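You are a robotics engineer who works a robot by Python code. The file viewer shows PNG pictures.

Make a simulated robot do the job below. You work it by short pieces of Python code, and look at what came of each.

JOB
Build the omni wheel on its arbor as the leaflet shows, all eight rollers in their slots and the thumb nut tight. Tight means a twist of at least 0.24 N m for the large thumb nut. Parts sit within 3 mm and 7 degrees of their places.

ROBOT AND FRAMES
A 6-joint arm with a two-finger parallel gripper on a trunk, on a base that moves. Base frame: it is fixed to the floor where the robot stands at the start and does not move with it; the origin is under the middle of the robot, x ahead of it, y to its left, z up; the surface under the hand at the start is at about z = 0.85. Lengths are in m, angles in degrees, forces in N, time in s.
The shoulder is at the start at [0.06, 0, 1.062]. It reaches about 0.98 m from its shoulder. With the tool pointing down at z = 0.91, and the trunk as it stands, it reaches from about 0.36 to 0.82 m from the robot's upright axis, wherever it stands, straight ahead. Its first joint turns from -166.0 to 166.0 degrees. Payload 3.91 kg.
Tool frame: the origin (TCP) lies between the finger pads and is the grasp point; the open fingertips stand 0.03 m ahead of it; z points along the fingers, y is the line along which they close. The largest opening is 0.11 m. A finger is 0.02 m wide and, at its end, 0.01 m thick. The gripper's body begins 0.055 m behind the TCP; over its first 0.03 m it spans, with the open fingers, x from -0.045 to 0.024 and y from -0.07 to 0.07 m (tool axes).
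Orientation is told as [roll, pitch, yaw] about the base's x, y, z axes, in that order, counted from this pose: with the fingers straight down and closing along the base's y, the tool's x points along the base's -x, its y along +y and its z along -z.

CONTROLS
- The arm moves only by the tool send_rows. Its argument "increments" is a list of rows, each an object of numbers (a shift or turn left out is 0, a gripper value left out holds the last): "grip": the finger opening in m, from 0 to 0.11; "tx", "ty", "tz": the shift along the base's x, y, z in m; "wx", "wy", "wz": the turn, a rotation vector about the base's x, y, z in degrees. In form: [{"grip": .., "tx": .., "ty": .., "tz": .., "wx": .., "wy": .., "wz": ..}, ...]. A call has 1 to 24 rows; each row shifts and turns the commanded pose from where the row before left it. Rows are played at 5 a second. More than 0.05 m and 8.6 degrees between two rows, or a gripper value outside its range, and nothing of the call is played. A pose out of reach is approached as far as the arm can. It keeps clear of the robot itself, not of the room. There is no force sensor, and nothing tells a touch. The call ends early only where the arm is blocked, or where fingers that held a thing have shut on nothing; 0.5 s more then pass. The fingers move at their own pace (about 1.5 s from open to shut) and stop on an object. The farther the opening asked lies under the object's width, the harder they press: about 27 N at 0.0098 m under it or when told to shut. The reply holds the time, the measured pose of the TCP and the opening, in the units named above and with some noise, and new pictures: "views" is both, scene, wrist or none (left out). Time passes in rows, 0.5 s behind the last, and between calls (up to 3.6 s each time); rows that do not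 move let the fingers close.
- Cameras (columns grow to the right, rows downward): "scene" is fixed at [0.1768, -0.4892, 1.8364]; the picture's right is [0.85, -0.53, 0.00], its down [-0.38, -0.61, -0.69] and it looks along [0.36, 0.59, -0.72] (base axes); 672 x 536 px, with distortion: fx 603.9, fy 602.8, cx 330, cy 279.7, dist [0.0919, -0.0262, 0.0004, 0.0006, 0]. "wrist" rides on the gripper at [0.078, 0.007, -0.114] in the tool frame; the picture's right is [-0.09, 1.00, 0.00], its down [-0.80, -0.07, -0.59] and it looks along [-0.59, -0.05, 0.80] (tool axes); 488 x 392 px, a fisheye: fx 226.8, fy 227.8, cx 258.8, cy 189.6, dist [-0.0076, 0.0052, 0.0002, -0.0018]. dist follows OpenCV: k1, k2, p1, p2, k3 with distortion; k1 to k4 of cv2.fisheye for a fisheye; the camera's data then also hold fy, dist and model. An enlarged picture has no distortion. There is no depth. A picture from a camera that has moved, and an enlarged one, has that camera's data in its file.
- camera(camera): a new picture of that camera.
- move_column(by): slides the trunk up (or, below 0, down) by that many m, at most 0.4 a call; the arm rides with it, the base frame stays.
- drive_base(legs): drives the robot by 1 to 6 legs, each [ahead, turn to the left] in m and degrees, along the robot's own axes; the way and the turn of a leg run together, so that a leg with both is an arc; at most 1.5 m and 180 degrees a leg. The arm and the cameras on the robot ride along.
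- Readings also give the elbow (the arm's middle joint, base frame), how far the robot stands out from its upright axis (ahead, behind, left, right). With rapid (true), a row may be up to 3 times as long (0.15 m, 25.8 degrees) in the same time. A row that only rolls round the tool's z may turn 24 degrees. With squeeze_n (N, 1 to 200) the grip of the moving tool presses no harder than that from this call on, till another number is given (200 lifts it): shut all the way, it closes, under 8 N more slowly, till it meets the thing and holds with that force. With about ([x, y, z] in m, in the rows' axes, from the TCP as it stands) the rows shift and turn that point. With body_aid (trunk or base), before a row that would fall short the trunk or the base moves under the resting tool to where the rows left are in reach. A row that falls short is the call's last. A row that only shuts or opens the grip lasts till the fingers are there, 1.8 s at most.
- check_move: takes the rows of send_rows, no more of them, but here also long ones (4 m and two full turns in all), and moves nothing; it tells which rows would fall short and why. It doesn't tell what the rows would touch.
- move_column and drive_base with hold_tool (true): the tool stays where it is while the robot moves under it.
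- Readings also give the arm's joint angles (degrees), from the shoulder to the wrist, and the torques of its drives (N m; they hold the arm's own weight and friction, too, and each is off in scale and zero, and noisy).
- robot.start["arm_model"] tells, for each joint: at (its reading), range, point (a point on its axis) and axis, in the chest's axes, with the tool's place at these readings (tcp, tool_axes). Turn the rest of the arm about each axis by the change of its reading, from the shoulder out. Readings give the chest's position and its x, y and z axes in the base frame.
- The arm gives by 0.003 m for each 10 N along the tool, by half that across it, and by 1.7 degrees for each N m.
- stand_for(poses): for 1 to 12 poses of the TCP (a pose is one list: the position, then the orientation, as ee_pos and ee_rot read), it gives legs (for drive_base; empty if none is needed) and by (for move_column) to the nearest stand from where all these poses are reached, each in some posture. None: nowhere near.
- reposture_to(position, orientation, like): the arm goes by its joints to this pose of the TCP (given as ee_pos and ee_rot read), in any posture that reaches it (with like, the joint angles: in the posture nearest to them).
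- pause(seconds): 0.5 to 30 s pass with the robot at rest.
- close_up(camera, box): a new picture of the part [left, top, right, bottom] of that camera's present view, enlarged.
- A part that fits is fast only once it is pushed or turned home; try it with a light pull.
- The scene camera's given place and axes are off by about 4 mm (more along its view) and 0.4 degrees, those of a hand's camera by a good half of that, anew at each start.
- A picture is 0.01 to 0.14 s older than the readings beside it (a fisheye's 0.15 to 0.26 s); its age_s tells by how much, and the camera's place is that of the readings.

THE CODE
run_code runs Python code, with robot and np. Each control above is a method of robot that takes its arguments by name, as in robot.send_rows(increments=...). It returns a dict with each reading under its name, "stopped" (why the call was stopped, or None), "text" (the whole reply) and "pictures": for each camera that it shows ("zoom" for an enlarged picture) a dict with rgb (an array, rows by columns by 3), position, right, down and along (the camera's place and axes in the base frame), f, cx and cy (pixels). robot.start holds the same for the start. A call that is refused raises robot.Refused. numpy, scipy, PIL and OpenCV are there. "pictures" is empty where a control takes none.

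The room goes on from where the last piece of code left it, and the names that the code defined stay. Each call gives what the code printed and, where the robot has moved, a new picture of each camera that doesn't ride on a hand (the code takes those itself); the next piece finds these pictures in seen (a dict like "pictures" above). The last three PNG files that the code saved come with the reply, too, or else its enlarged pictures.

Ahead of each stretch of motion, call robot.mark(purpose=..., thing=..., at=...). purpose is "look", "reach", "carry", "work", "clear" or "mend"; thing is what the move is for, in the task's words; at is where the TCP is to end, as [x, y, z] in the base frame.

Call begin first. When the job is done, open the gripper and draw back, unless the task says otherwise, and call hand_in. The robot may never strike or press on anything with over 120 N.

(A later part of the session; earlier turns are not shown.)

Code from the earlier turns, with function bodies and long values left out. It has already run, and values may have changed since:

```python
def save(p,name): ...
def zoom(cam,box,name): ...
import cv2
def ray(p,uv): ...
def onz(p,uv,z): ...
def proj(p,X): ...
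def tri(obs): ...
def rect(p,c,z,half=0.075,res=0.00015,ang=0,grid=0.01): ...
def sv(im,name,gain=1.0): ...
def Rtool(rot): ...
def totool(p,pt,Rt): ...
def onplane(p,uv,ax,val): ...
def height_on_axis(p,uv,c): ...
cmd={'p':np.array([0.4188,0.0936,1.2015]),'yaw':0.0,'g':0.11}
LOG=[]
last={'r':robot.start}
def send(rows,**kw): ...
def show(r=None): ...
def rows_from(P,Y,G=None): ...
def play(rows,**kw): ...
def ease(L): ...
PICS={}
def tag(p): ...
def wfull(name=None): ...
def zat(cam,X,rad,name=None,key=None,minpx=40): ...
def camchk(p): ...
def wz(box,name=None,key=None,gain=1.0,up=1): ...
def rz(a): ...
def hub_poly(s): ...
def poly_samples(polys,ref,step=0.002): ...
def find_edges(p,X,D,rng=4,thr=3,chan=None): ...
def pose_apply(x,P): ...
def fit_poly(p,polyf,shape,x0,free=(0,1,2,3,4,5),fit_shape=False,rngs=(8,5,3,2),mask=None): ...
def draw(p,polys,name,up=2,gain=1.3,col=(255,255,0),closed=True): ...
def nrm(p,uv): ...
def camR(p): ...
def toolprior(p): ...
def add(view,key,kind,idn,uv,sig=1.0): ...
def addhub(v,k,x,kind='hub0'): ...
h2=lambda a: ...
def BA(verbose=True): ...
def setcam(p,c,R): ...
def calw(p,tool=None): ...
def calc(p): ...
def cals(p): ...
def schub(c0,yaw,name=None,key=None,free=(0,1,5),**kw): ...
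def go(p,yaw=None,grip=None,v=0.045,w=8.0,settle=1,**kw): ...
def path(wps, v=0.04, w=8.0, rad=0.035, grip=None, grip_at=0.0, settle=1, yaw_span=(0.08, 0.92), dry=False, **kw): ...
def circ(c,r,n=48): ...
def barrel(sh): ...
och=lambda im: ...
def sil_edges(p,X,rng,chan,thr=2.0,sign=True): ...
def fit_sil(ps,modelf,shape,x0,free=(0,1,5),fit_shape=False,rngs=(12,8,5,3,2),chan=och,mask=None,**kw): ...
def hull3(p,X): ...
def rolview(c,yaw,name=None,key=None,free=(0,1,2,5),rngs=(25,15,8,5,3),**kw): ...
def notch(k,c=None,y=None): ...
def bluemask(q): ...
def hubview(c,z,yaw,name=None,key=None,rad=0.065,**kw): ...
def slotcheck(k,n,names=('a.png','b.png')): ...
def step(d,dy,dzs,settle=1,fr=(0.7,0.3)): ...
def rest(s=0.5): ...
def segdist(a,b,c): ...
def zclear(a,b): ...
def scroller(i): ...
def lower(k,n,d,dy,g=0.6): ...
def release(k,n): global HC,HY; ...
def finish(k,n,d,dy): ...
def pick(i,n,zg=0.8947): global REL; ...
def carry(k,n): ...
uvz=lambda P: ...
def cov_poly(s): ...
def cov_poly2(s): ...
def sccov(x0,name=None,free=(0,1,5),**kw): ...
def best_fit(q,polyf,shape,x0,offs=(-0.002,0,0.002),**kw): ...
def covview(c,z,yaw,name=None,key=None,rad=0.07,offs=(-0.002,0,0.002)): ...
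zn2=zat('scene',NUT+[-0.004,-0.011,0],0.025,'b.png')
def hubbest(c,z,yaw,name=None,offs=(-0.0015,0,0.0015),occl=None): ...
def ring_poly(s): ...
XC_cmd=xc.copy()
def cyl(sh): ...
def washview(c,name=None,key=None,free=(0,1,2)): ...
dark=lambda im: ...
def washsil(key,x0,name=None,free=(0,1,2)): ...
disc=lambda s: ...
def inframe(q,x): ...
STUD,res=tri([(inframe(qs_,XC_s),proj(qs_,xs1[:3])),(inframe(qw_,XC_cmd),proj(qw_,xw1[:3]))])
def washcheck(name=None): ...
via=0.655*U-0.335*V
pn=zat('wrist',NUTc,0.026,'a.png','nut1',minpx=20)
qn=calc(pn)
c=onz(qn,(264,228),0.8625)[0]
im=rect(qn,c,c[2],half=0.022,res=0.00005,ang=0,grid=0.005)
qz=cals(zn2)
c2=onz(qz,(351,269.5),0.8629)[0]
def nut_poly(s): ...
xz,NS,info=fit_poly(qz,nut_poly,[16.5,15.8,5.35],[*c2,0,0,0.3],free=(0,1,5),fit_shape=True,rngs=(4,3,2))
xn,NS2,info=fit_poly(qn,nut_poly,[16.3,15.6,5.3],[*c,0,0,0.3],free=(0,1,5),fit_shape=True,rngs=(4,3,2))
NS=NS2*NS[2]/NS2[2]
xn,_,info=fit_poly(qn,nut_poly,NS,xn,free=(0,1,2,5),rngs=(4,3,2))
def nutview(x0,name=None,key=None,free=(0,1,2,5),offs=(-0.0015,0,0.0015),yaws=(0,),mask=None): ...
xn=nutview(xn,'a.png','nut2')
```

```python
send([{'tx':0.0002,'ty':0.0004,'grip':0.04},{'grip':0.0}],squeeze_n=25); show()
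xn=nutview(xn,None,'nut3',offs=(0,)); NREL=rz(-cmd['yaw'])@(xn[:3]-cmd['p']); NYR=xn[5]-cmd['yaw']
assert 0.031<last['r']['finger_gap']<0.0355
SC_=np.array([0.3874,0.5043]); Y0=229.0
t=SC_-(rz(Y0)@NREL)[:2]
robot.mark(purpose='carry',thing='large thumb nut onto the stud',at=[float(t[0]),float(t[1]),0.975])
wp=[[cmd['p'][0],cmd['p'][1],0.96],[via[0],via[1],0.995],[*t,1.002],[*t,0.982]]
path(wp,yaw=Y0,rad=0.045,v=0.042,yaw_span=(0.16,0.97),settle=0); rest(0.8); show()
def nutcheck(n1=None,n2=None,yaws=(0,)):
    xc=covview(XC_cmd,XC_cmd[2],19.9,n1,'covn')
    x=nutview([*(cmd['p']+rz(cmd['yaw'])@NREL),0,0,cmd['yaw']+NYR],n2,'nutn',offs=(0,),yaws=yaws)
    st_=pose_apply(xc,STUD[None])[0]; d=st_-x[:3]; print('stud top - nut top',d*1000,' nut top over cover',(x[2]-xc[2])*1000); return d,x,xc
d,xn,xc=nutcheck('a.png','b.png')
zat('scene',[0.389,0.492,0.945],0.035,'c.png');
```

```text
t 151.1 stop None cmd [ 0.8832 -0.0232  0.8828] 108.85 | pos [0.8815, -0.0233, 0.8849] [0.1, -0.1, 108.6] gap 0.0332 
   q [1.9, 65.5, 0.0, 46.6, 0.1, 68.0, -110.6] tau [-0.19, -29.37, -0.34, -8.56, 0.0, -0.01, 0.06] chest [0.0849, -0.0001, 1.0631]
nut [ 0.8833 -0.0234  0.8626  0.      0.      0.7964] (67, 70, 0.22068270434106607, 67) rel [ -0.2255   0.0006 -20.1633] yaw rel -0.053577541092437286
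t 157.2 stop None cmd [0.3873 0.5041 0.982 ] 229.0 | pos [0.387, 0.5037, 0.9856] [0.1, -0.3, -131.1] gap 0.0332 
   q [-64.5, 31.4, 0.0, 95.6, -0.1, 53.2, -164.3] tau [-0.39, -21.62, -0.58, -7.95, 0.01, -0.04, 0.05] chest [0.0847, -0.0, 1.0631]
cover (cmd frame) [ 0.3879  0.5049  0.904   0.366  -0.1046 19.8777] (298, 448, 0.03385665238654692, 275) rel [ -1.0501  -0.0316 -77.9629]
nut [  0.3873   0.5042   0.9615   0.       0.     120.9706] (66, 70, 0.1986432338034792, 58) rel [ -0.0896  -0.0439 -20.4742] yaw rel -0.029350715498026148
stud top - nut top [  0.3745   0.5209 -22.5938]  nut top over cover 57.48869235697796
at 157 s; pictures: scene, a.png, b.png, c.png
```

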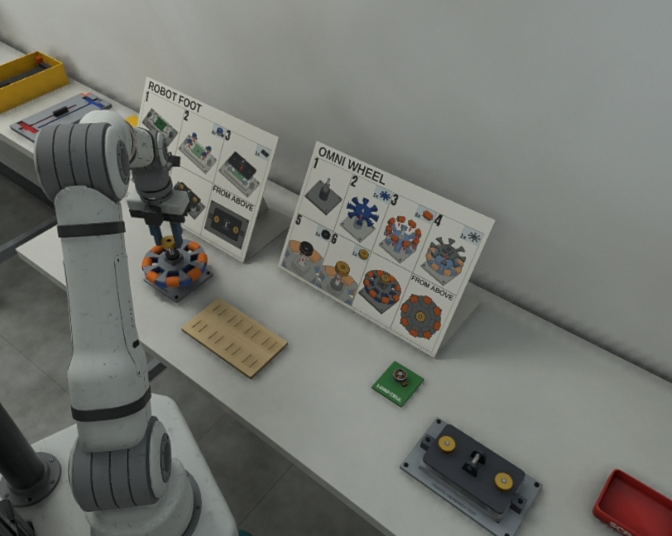

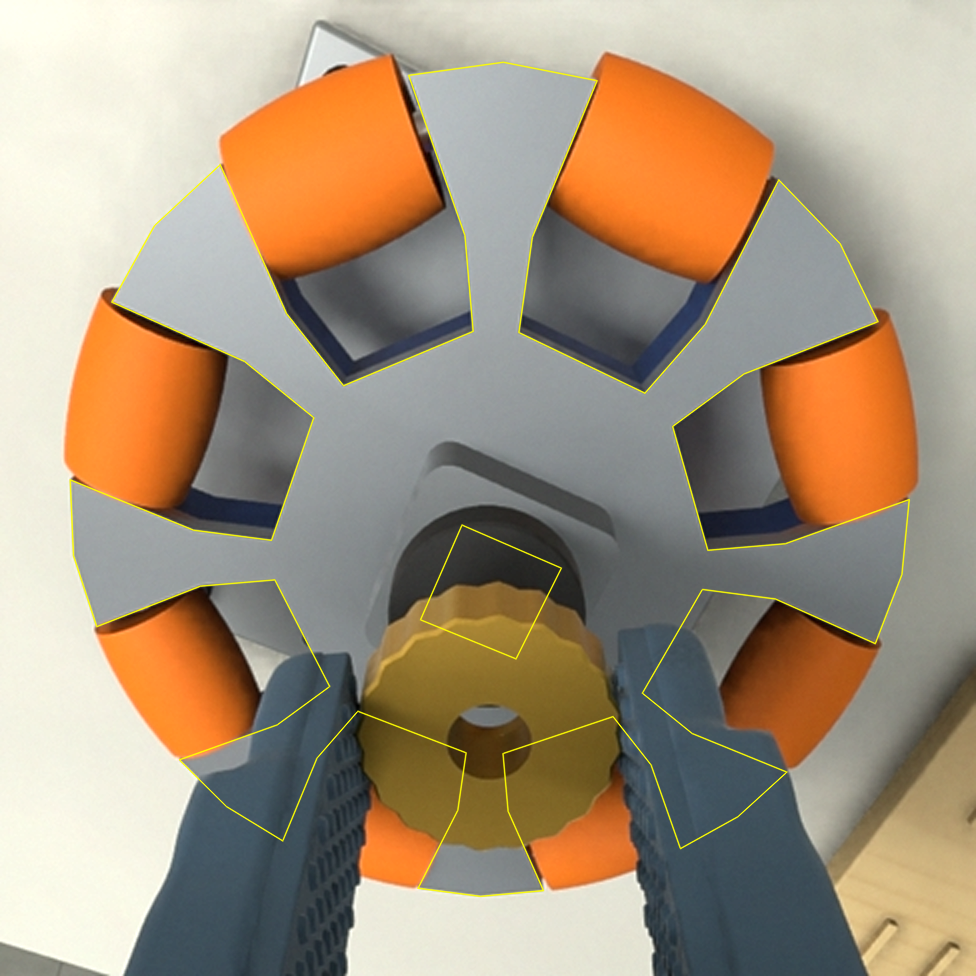

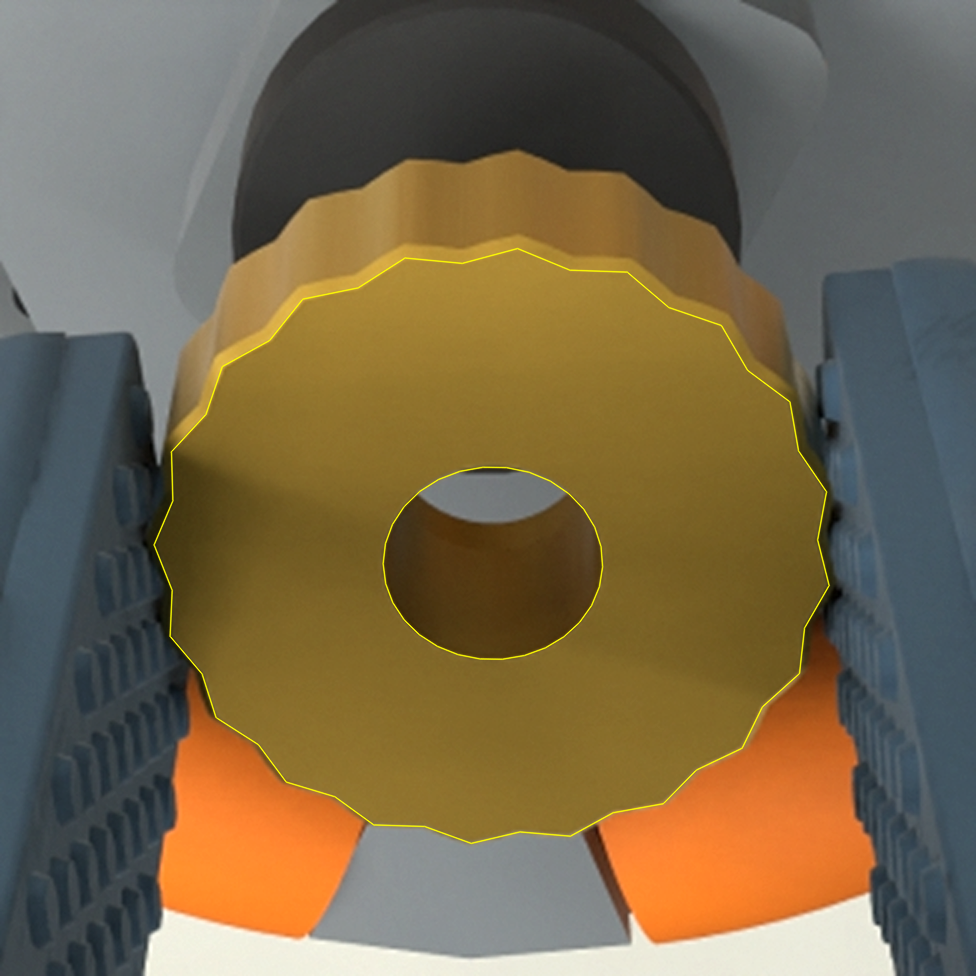

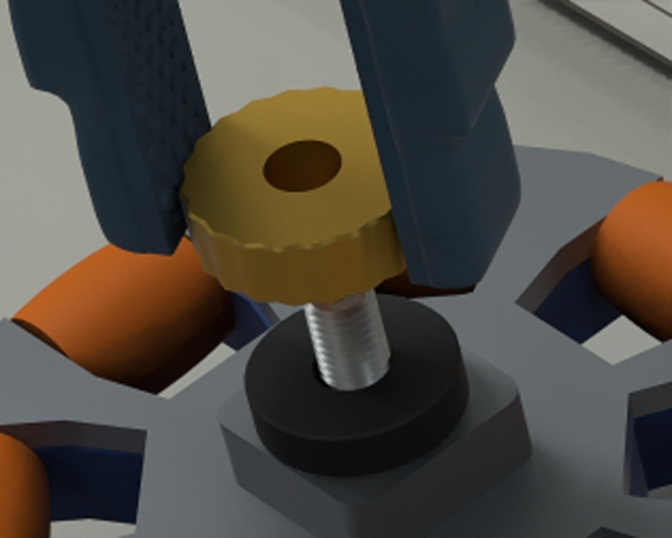

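```python
step(d*0.6,0,[-0.003,-0.003,-0.0025,-0.002],settle=0); rest(); show()
d,xn,xc=nutcheck(None,'b.png')
zat('scene',[0.389,0.492,0.94],0.035,'c.png');
```

```text
t 158.2 stop None cmd [0.3875 0.5044 0.9715] 229.0 | pos [0.3868, 0.5035, 0.9739] [0.1, -0.3, -131.1] gap 0.0332 
   q [-64.5, 32.4, 0.0, 96.1, -0.1, 51.8, -164.3] tau [-0.01, -22.15, -0.35, -7.93, 0.04, -0.05, 0.1] chest [0.0847, -0.0, 1.0631]
t 158.7 stop None cmd [0.3875 0.5044 0.9715] 229.0 | pos [0.3867, 0.5034, 0.9741] [0.1, -0.3, -131.1] gap 0.0332 
   q [-64.5, 32.4, 0.0, 96.1, -0.1, 51.8, -164.3] tau [-0.01, -22.45, -0.26, -8.05, 0.06, 0.05, 0.04] chest [0.0848, -0.0, 1.0631]
cover (cmd frame) [ 0.3878  0.5048  0.9054  0.3838 -0.1487 19.8788] (304, 448, 0.03464427022169092, 278) rel [ -0.4847   0.0703 -66.1073]
nut [  0.3875   0.5046   0.9511   0.       0.     120.9379] (65, 70, 0.22818829433292578, 52) rel [ -0.1436  -0.0342 -20.3646] yaw rel -0.062075981630528076
stud top - nut top [  0.0163  -0.0263 -10.8481]  nut top over cover 45.74269878933968
at 159 s; pictures: scene, b.png, c.png
```

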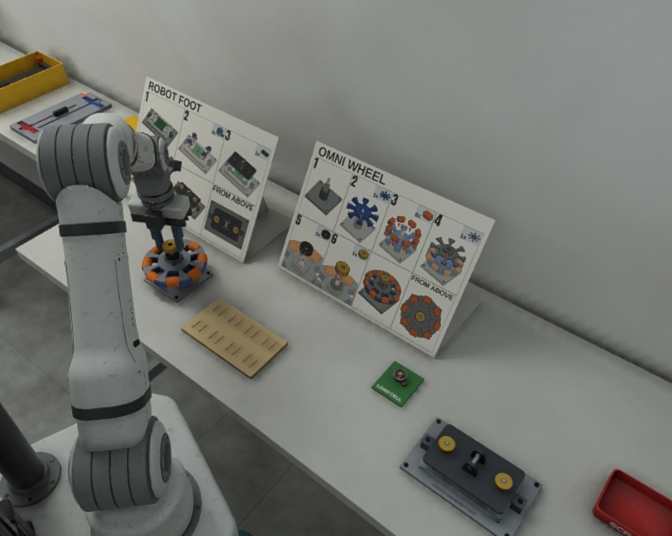

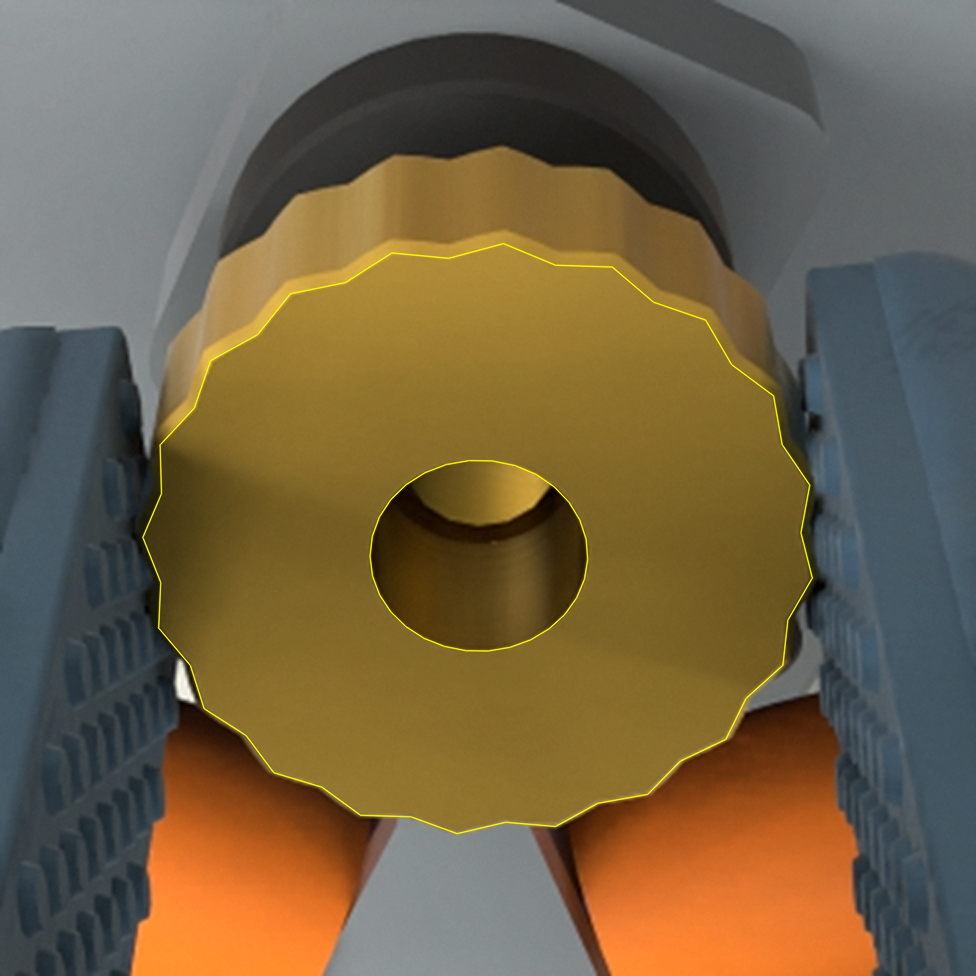

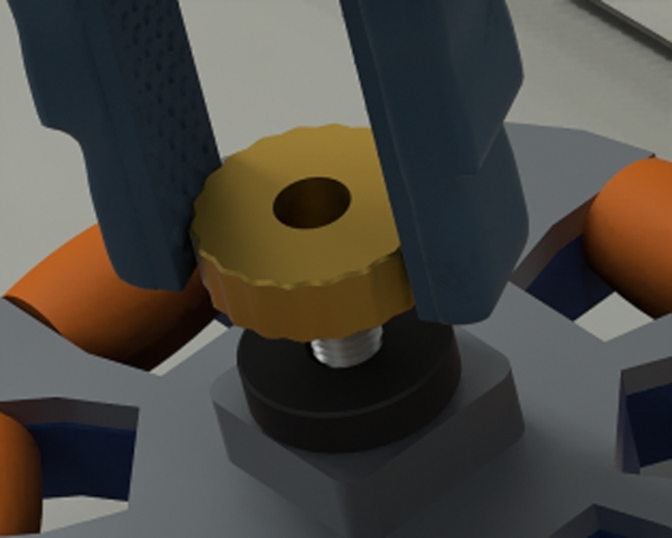

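```python
send([{'tz':-0.0015},{'tz':-0.0015}]); rest(); show()
d,xn,xc=nutcheck(None,'b.png')
```

```text
t 159.9 stop None cmd [0.3875 0.5044 0.9685] 229.0 | pos [0.3864, 0.5042, 0.9706] [0.1, -0.3, -131.1] gap 0.0332 
   q [-64.5, 32.7, 0.0, 96.2, -0.1, 51.4, -164.3] tau [-0.13, -21.74, -0.68, -8.18, 0.0, 0.0, 0.06] chest [0.0848, -0.0, 1.0631]
cover (cmd frame) [ 0.3877  0.5045  0.9059  0.3784 -0.1186 19.8745] (310, 448, 0.03501644089428718, 284) rel [ -0.2083   0.1167 -62.6101]
nut [  0.3876   0.5046   0.9484   0.       0.     120.8656] (64, 70, 0.18687214137025682, 52) rel [ -0.2182   0.0017 -20.1491] yaw rel -0.1344476128772527
stud top - nut top [-0.19   -0.2888 -7.5661]  nut top over cover 42.46097659975956
at 160 s; pictures: scene, b.png
```

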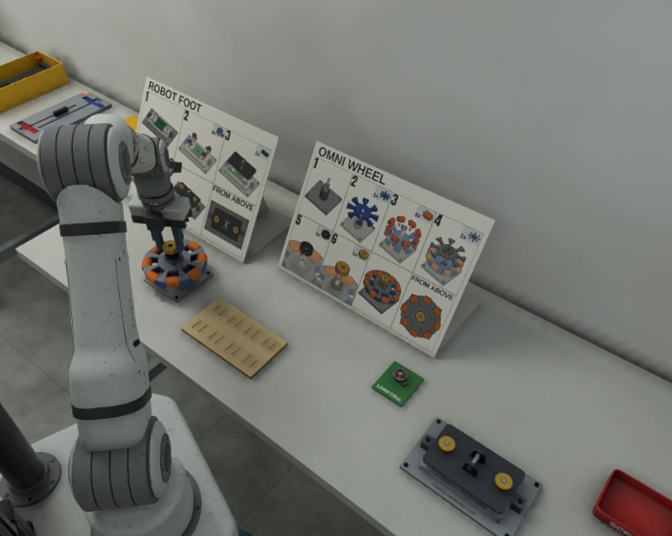

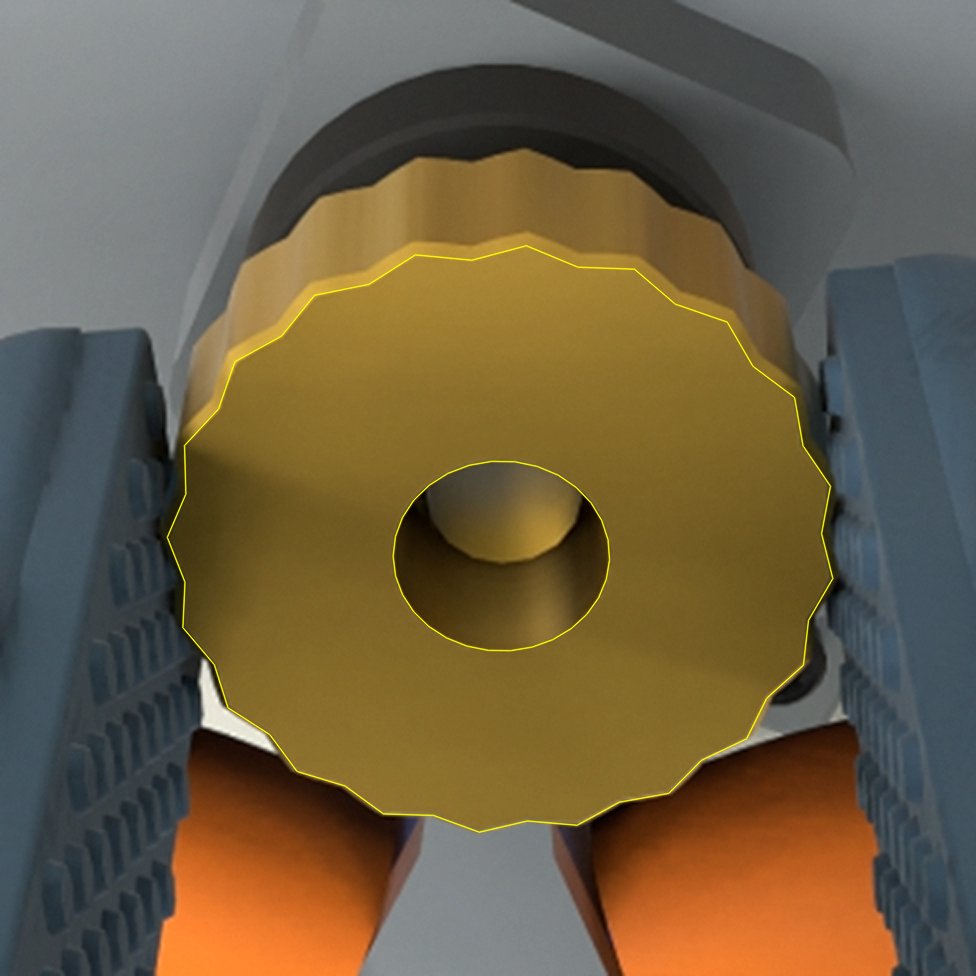

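```python
send([{'tz':-0.0015,'tx':-0.0001,'ty':-0.0001},{'tz':-0.0015},{'tz':-0.001}]); rest(); show()
d,xn,xc=nutcheck(None,'b.png')
```

```text
t 161.1 stop None cmd [0.3874 0.5043 0.9645] 229.0 | pos [0.3869, 0.5047, 0.9697] [0.2, -0.2, -131.1] gap 0.0332 
   q [-64.6, 32.8, 0.0, 96.2, -0.2, 51.2, -164.2] tau [-1.42, -17.53, -0.57, -6.17, 0.39, -0.29, 0.04] chest [0.0847, -0.0006, 1.0631]
cover (cmd frame) [ 0.3876  0.5047  0.903   0.3698 -0.0331 19.87  ] (310, 448, 0.020550088341706414, 285) rel [ -0.4295  -0.0388 -61.4565]
nut [  0.3874   0.5044   0.9438   0.       0.     120.5187] (66, 70, 0.1854548306769834, 60) rel [ -0.0144  -0.0246 -20.6591] yaw rel -0.48134723697891957
stud top - nut top [ 0.0384  0.1395 -5.9021]  nut top over cover 40.797422892271285
at 161 s; pictures: scene, b.png
```

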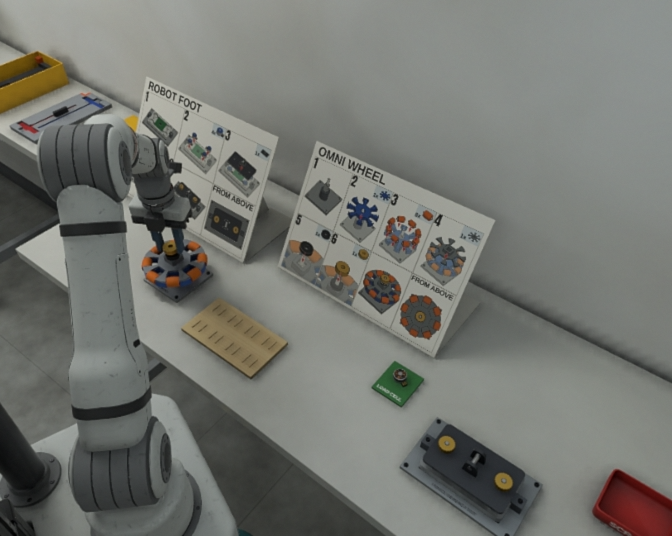

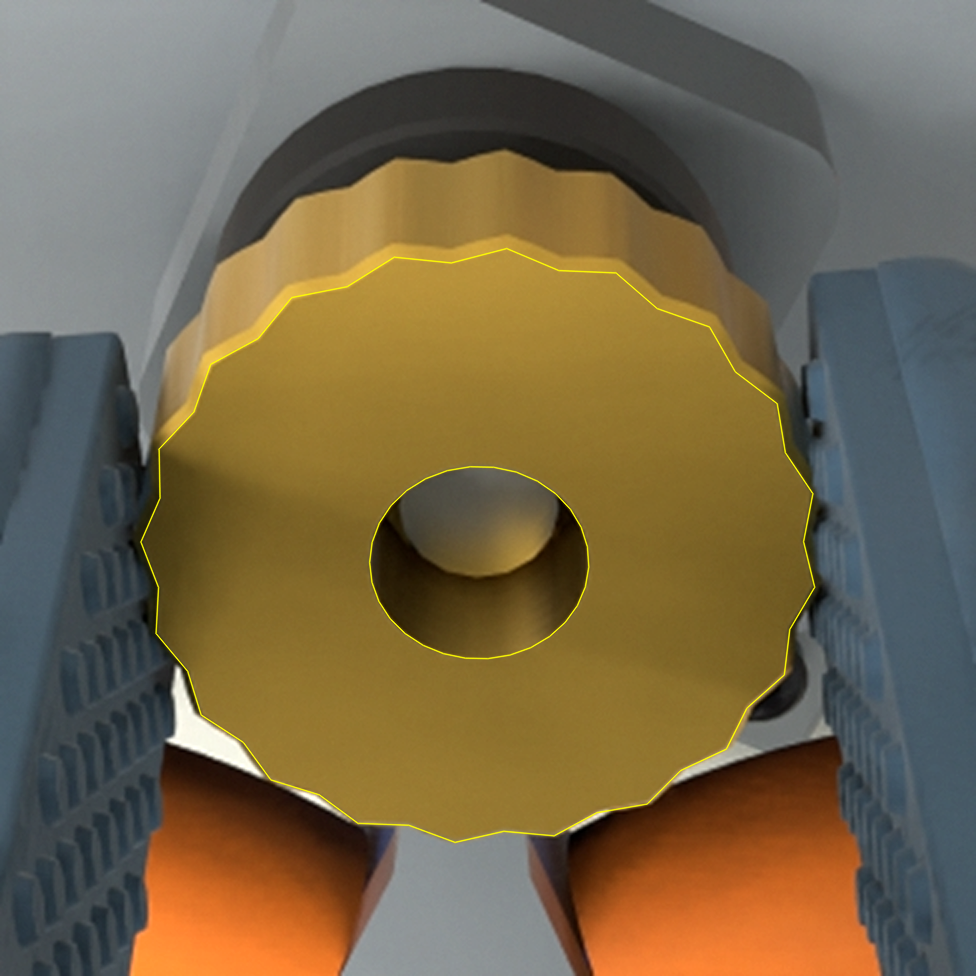

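```python
def roll(total,mx=22.0,grip=None):
    s=ease(abs(total)/mx); inc=np.diff(np.r_[0,s])*total
    rows=[{'wz':float(a)} for a in inc]
    if grip is not None: rows[0]['grip']=grip
    return play(rows)
robot.mark(purpose='work',thing='large thumb nut: screw it down',at=[float(cmd['p'][0]),float(cmd['p'][1]),0.9645])
roll(-165); rest(); show()
d,xn,xc=nutcheck(None,'b.png')
```

```text
t 164.1 stop None cmd [0.3874 0.5043 0.9645] 64.0 | pos [0.386, 0.5049, 0.9696] [-0.1, 0.0, 63.9] gap 0.0328 
   q [-64.5, 32.7, 0.0, 96.5, 0.0, 50.7, 0.6] tau [-0.28, -18.63, -0.31, -5.98, 0.08, 0.43, 0.14] chest [0.0847, -0.0001, 1.0631]
cover (cmd frame) [ 0.3878  0.504   0.9038 -0.1726  0.0173 19.8891] (353, 448, 0.22446292427700182, 319) rel [ -0.0957  -0.5247 -60.6509]
nut [  0.3874   0.5042   0.9441   0.       0.     -44.6232] (68, 70, 0.2033948381579201, 59) rel [ -0.0968  -0.022  -20.389 ] yaw rel -0.6231699080138213
stud top - nut top [ 0.1457 -0.0816 -5.3671]  nut top over cover 40.2619493546178
at 164 s; pictures: scene, b.png
```

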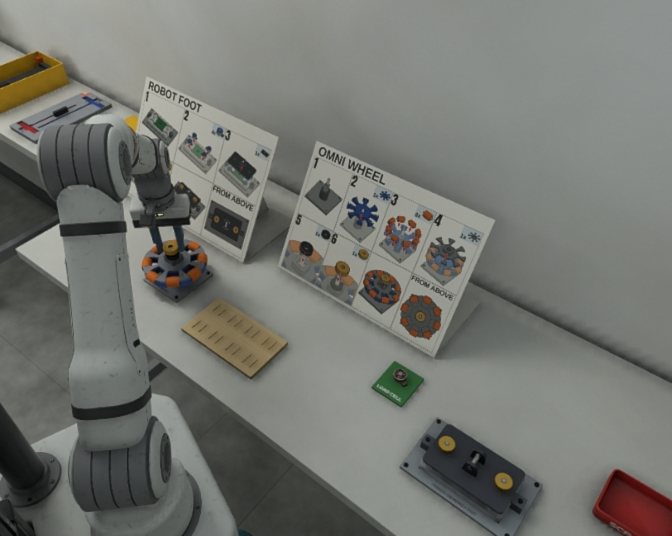

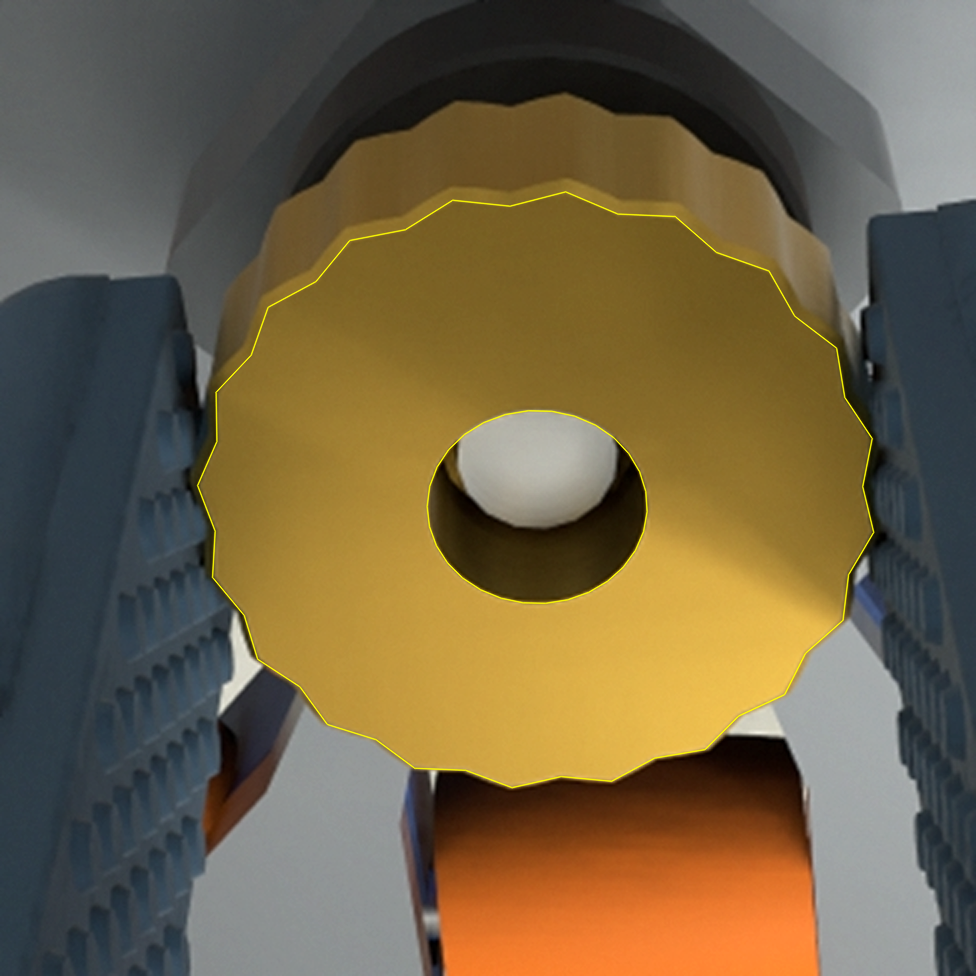

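```python
def scnut(z0,yaw0,name=None):
    p=zat('scene',[0.389,0.492,z0-0.008],0.032); q=cals(p)
    im=q['rgb'].astype(float); b=((im[...,0]>1.7*im[...,2])&(im[...,1]>0.68*im[...,0])&(im[...,0]>35)).astype(np.uint8); b=cv2.dilate(b,np.ones((3,3),np.uint8))
    def m(P,e):
        u=np.clip(np.round(e).astype(int),0,[671,537]); return b[u[:,1],u[:,0]]>0
    best=None
    for dz in(-0.0015,0,0.0015):
        for yw in (-6,0,6):
            x,_,info=fit_poly(q,nut_poly,NS,[0.3867,0.5054,z0+dz,0,0,yaw0+yw],free=(0,2,5),rngs=(6,4,3,2),mask=m)
            if best is None or info[3]>best[1][3]: best=(x,info)
    x,info=best
    if name: draw(q,[pose_apply(x,k) for k in nut_poly(NS)],name,up=1.5)
    print('scene nut',x,info,'top over stud top mm',round((x[2]-0.9423)*1000,2)); return x
scnut(0.9477,cmd['yaw']+NYR)
roll(-165); rest(); show()
d,xn,xc=nutcheck(None,'b.png')
scnut(0.947,cmd['yaw']+NYR,'a.png');
```

```text
scene nut [  0.3867   0.5054   0.9474   0.       0.     -44.8318] (65, 70, 0.21261652240617096, 62) top over stud top mm 5.11
t 166.9 stop None cmd [0.3874 0.5043 0.9645] -101.0 | pos [0.3863, 0.5041, 0.9686] [0.0, -0.1, -101.3] gap 0.0328 
   q [-64.5, 32.8, 0.0, 96.4, -0.1, 50.9, 165.7] tau [-0.09, -19.94, -0.56, -7.01, 0.06, -0.05, 0.09] chest [0.0846, -0.0002, 1.0631]
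cover (cmd frame) [ 0.3875  0.5045  0.9045  0.2055  0.067  19.9521] (345, 448, 0.2077591293567503, 317) rel [ -0.1971   0.1204 -60.0159]
nut [   0.3874    0.5044    0.9441    0.        0.     -210.0188] (68, 70, 0.2128935176662983, 55) rel [ -0.0711  -0.013  -20.3744] yaw rel -1.0187727927396537
stud top - nut top [-0.0447  0.0295 -4.7456]  nut top over cover 39.641420477415146
scene nut [   0.3866    0.5054    0.9467    0.        0.     -210.088 ] (69, 70, 0.17246054401220043, 66) top over stud top mm 4.41
at 167 s; pictures: scene, b.png, a.png
```

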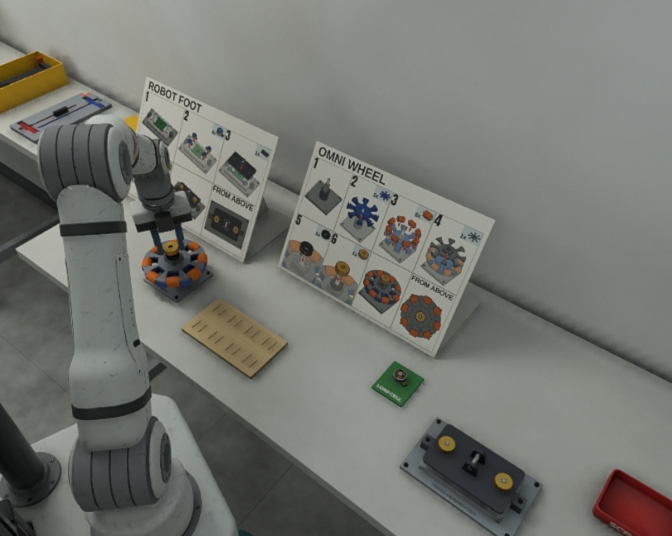

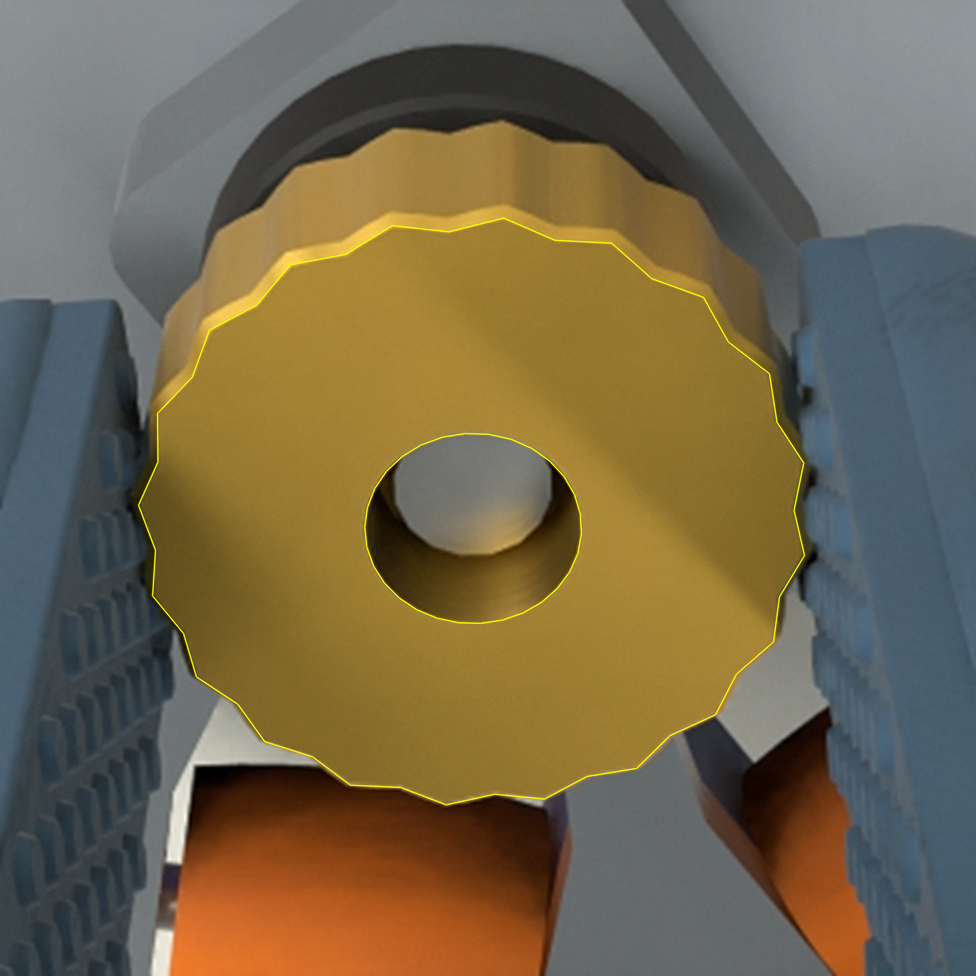

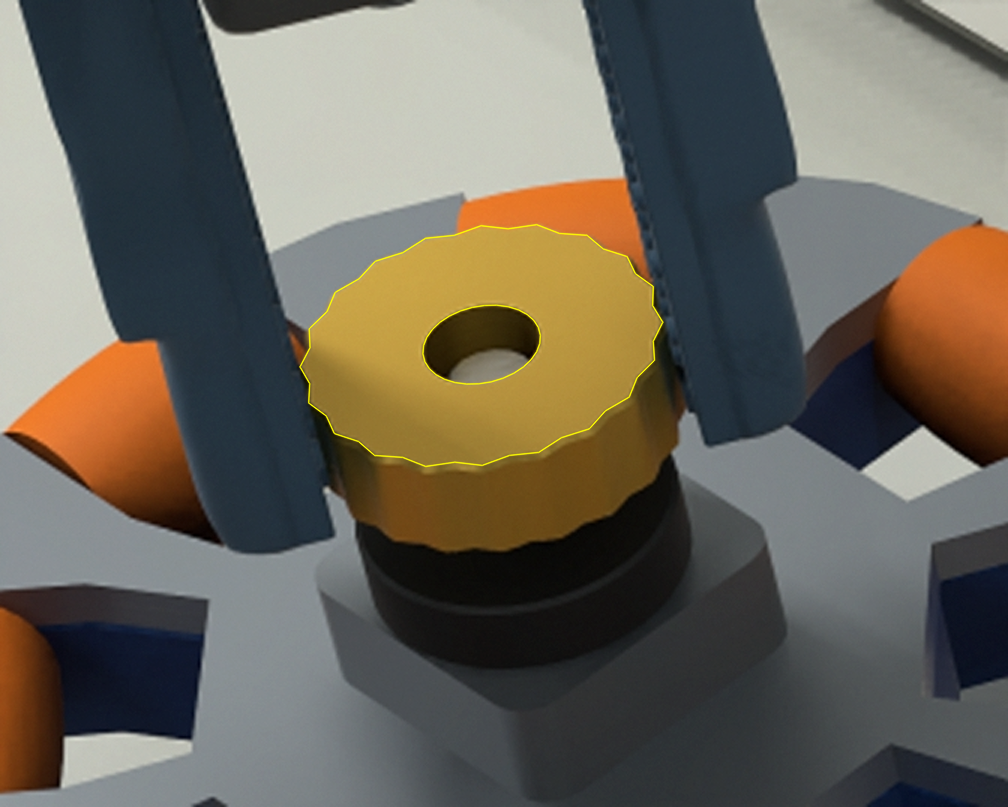

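```python
q=calc(PICS['nut1']); x1=np.array([0.8834,-0.0233,0.8608]); dd=ray(q,h2((528,452)))[0]; h=dd[:2]/np.linalg.norm(dd[:2])
print('nut height',x1[2]-height_on_axis(q,h2((528,452)),x1+np.r_[h*0.00538,0])[2])
def regrip(back=324,dz=0.0,sq=25):
    s=ease(back/23.5); inc=np.diff(np.r_[0,s])*back
    rows=([{'tz':dz,'grip':0.042}] if dz else [])+[{'grip':0.042}]+[{'wz':float(a)} for a in inc]+[{'grip':0.0}]
    play(rows,squeeze_n=sq); show(); assert 0.031<last['r']['finger_gap']<0.0355
zn_=0.9467
for i,dz in enumerate((0.0,-0.0012)):
    regrip(dz=dz); roll(-324); rest(); show()
    d,xn,xc=nutcheck(None,'b.png'); x=scnut(zn_-0.00135,cmd['yaw']+NYR,'a.png')
    adv=zn_-x[2]; zn_=x[2]; print('advance',adv*1000)
    assert abs(adv-0.00135)<0.0003 and last['r']['joint torques'][6]<0.25
```

```text
nut height 0.014497372618079374
t 172.2 stop None cmd [0.3874 0.5043 0.9645] 223.0 | pos [0.385, 0.5046, 0.9657] [0.2, -0.3, -137.3] gap 0.0333 
   q [-64.5, 32.9, 0.0, 96.6, -0.1, 50.8, -158.2] tau [0.04, -25.02, -0.55, -9.27, 0.0, -0.14, 0.09] chest [0.0848, 0.0002, 1.063]
t 176.5 stop None cmd [0.3874 0.5043 0.9645] -101.0 | pos [0.3862, 0.5024, 0.9654] [0.1, -0.2, -101.1] gap 0.0333 
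   q [-64.6, 33.0, 0.0, 96.8, -0.3, 50.4, 165.9] tau [-1.69, -26.26, -0.21, -11.69, 0.34, -0.89, 0.06] chest [0.085, -0.0, 1.0631]
cover (cmd frame) [ 0.3877  0.5054  0.9079  0.4006  0.1562 19.9152] (346, 448, 0.1924872426539217, 309) rel [ -1.1011   0.0699 -56.5504]
nut [   0.3876    0.5053    0.9464    0.        0.     -210.3176] (68, 70, 0.2320384549429987, 56) rel [ -0.9883   0.0277 -18.064 ] yaw rel -1.3175597360150988
stud top - nut top [-0.0453 -0.059  -3.5905]  nut top over cover 38.48639372088414
scene nut [   0.3866    0.5054    0.9454    0.        0.     -210.4954] (67, 70, 0.23339395140704783, 67) top over stud top mm 3.1
advance 1.302592705114014
t 181.1 stop None cmd [0.3874 0.5043 0.9633] 223.0 | pos [0.3845, 0.5041, 0.966] [0.4, -0.2, -136.9] gap 0.0332 
   q [-64.6, 32.9, 0.0, 96.5, -0.4, 50.8, -158.3] tau [-1.38, -21.27, -0.22, -8.24, 0.33, -0.28, 0.11] chest [0.0848, -0.0002, 1.0631]
t 185.4 stop None cmd [0.3874 0.5043 0.9633] -101.0 | pos [0.3858, 0.5052, 0.9644] [0.2, -0.4, -101.1] gap 0.0332 
   q [-64.6, 33.0, 0.0, 96.5, -0.4, 50.8, 165.9] tau [-1.66, -22.84, -0.54, -8.8, 0.53, -0.23, -0.01] chest [0.085, -0.0001, 1.0631]
cover (cmd frame) [ 0.3876  0.5049  0.906   0.5253  0.0913 19.8352] (352, 448, 0.2240253002832225, 312) rel [ -0.6346   0.0918 -57.3279]
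nut [   0.3874    0.5046    0.9427    0.        0.     -210.0497] (69, 70, 0.2166732919036235, 58) rel [ -0.2866   0.0021 -20.5666] yaw rel -1.0496523386571681
stud top - nut top [ 0.0346  0.0781 -1.866 ]  nut top over cover 36.76136313795519
scene nut [   0.3866    0.5054    0.944     0.        0.     -210.1448] (67, 70, 0.22469770225624783, 64) top over stud top mm 1.73
advance 1.3638793098765811
at 185 s; pictures: scene, b.png, a.png
```

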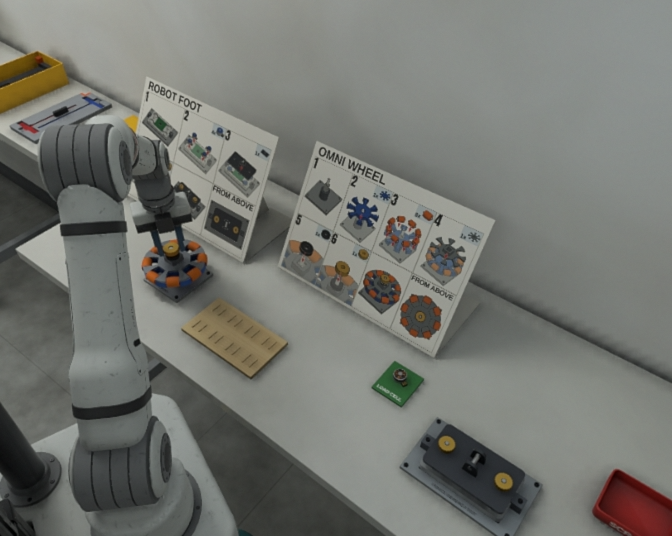

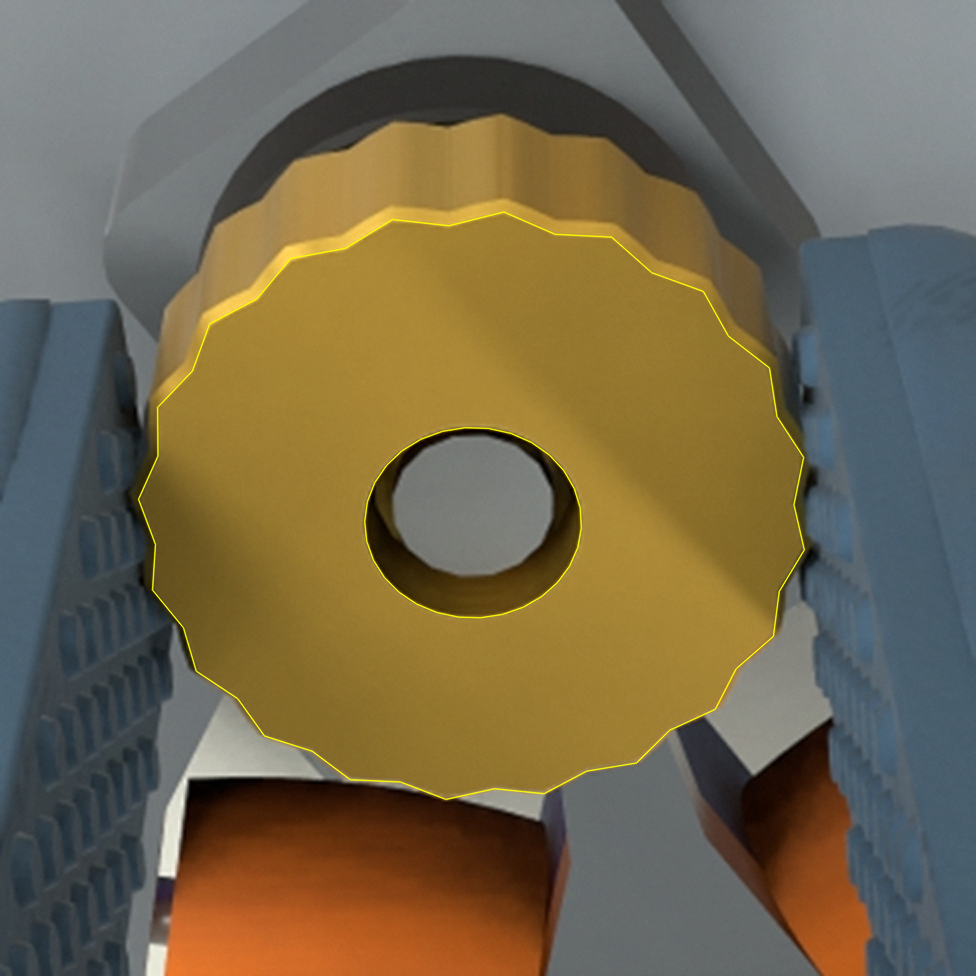

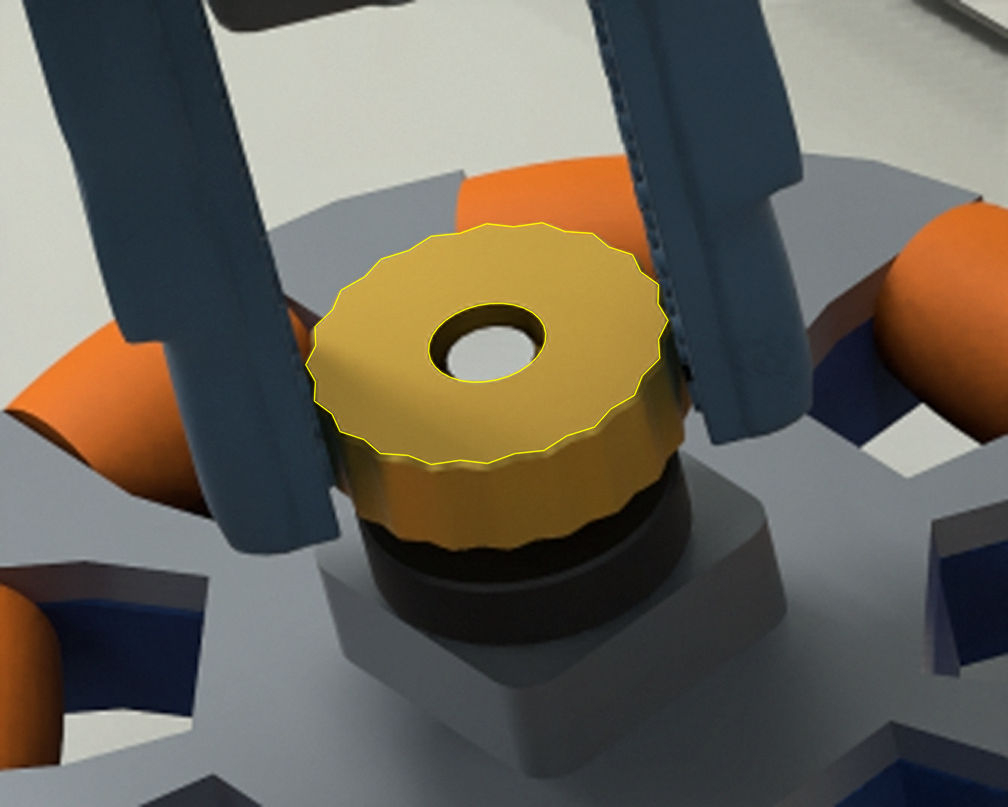

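```python
regrip(dz=-0.0016); roll(-324); rest(); show()
d,xn,xc=nutcheck(None,'b.png',yaws=(-6,0,6)); x=scnut(zn_-0.00135,cmd['yaw']+NYR,'a.png')
adv=zn_-x[2]; zn_=x[2]; print('advance',adv*1000)
t7=[l[1]['joint torques'][6] for l in LOG[:60]]; print('tau7 zero',np.mean(t7),np.std(t7))
```

```text
t 190.2 stop None cmd [0.3874 0.5043 0.9617] 223.0 | pos [0.3857, 0.5041, 0.9641] [-0.2, -0.3, -136.8] gap 0.0324 
   q [-64.4, 33.2, 0.0, 96.4, 0.3, 50.6, -158.9] tau [-0.26, -21.19, -0.71, -7.71, 0.31, -0.08, -0.05] chest [0.0848, -0.0001, 1.0631]
t 194.4 stop None cmd [0.3874 0.5043 0.9617] -101.0 | pos [0.3851, 0.5048, 0.9633] [0.1, -0.2, -101.5] gap 0.0322 
   q [-64.5, 33.2, 0.0, 96.6, 0.0, 50.4, 166.0] tau [-0.06, -23.13, -0.21, -7.11, 0.08, 0.4, -0.05] chest [0.085, 0.0003, 1.0631]
cover (cmd frame) [ 0.3875  0.5043  0.9067  0.2664 -0.0102 20.2287] (352, 448, 0.23138044226364085, 321) rel [  0.0219   0.1605 -54.9665]
nut [   0.3873    0.5041    0.9422    0.        0.     -207.8461] (68, 70, 0.2098990145078986, 59) rel [  0.2757  -0.0217 -19.4934] yaw rel 1.153859986771792
stud top - nut top [-0.0035  0.0937 -0.5777]  nut top over cover 35.47316164755054
scene nut [   0.3866    0.5054    0.9427    0.        0.     -208.4035] (70, 70, 0.20614211057584253, 69) top over stud top mm 0.4
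advance 1.3368639040981511
tau7 zero 0.056 0.039251326941476344
at 194 s; pictures: scene, b.png, a.png
```

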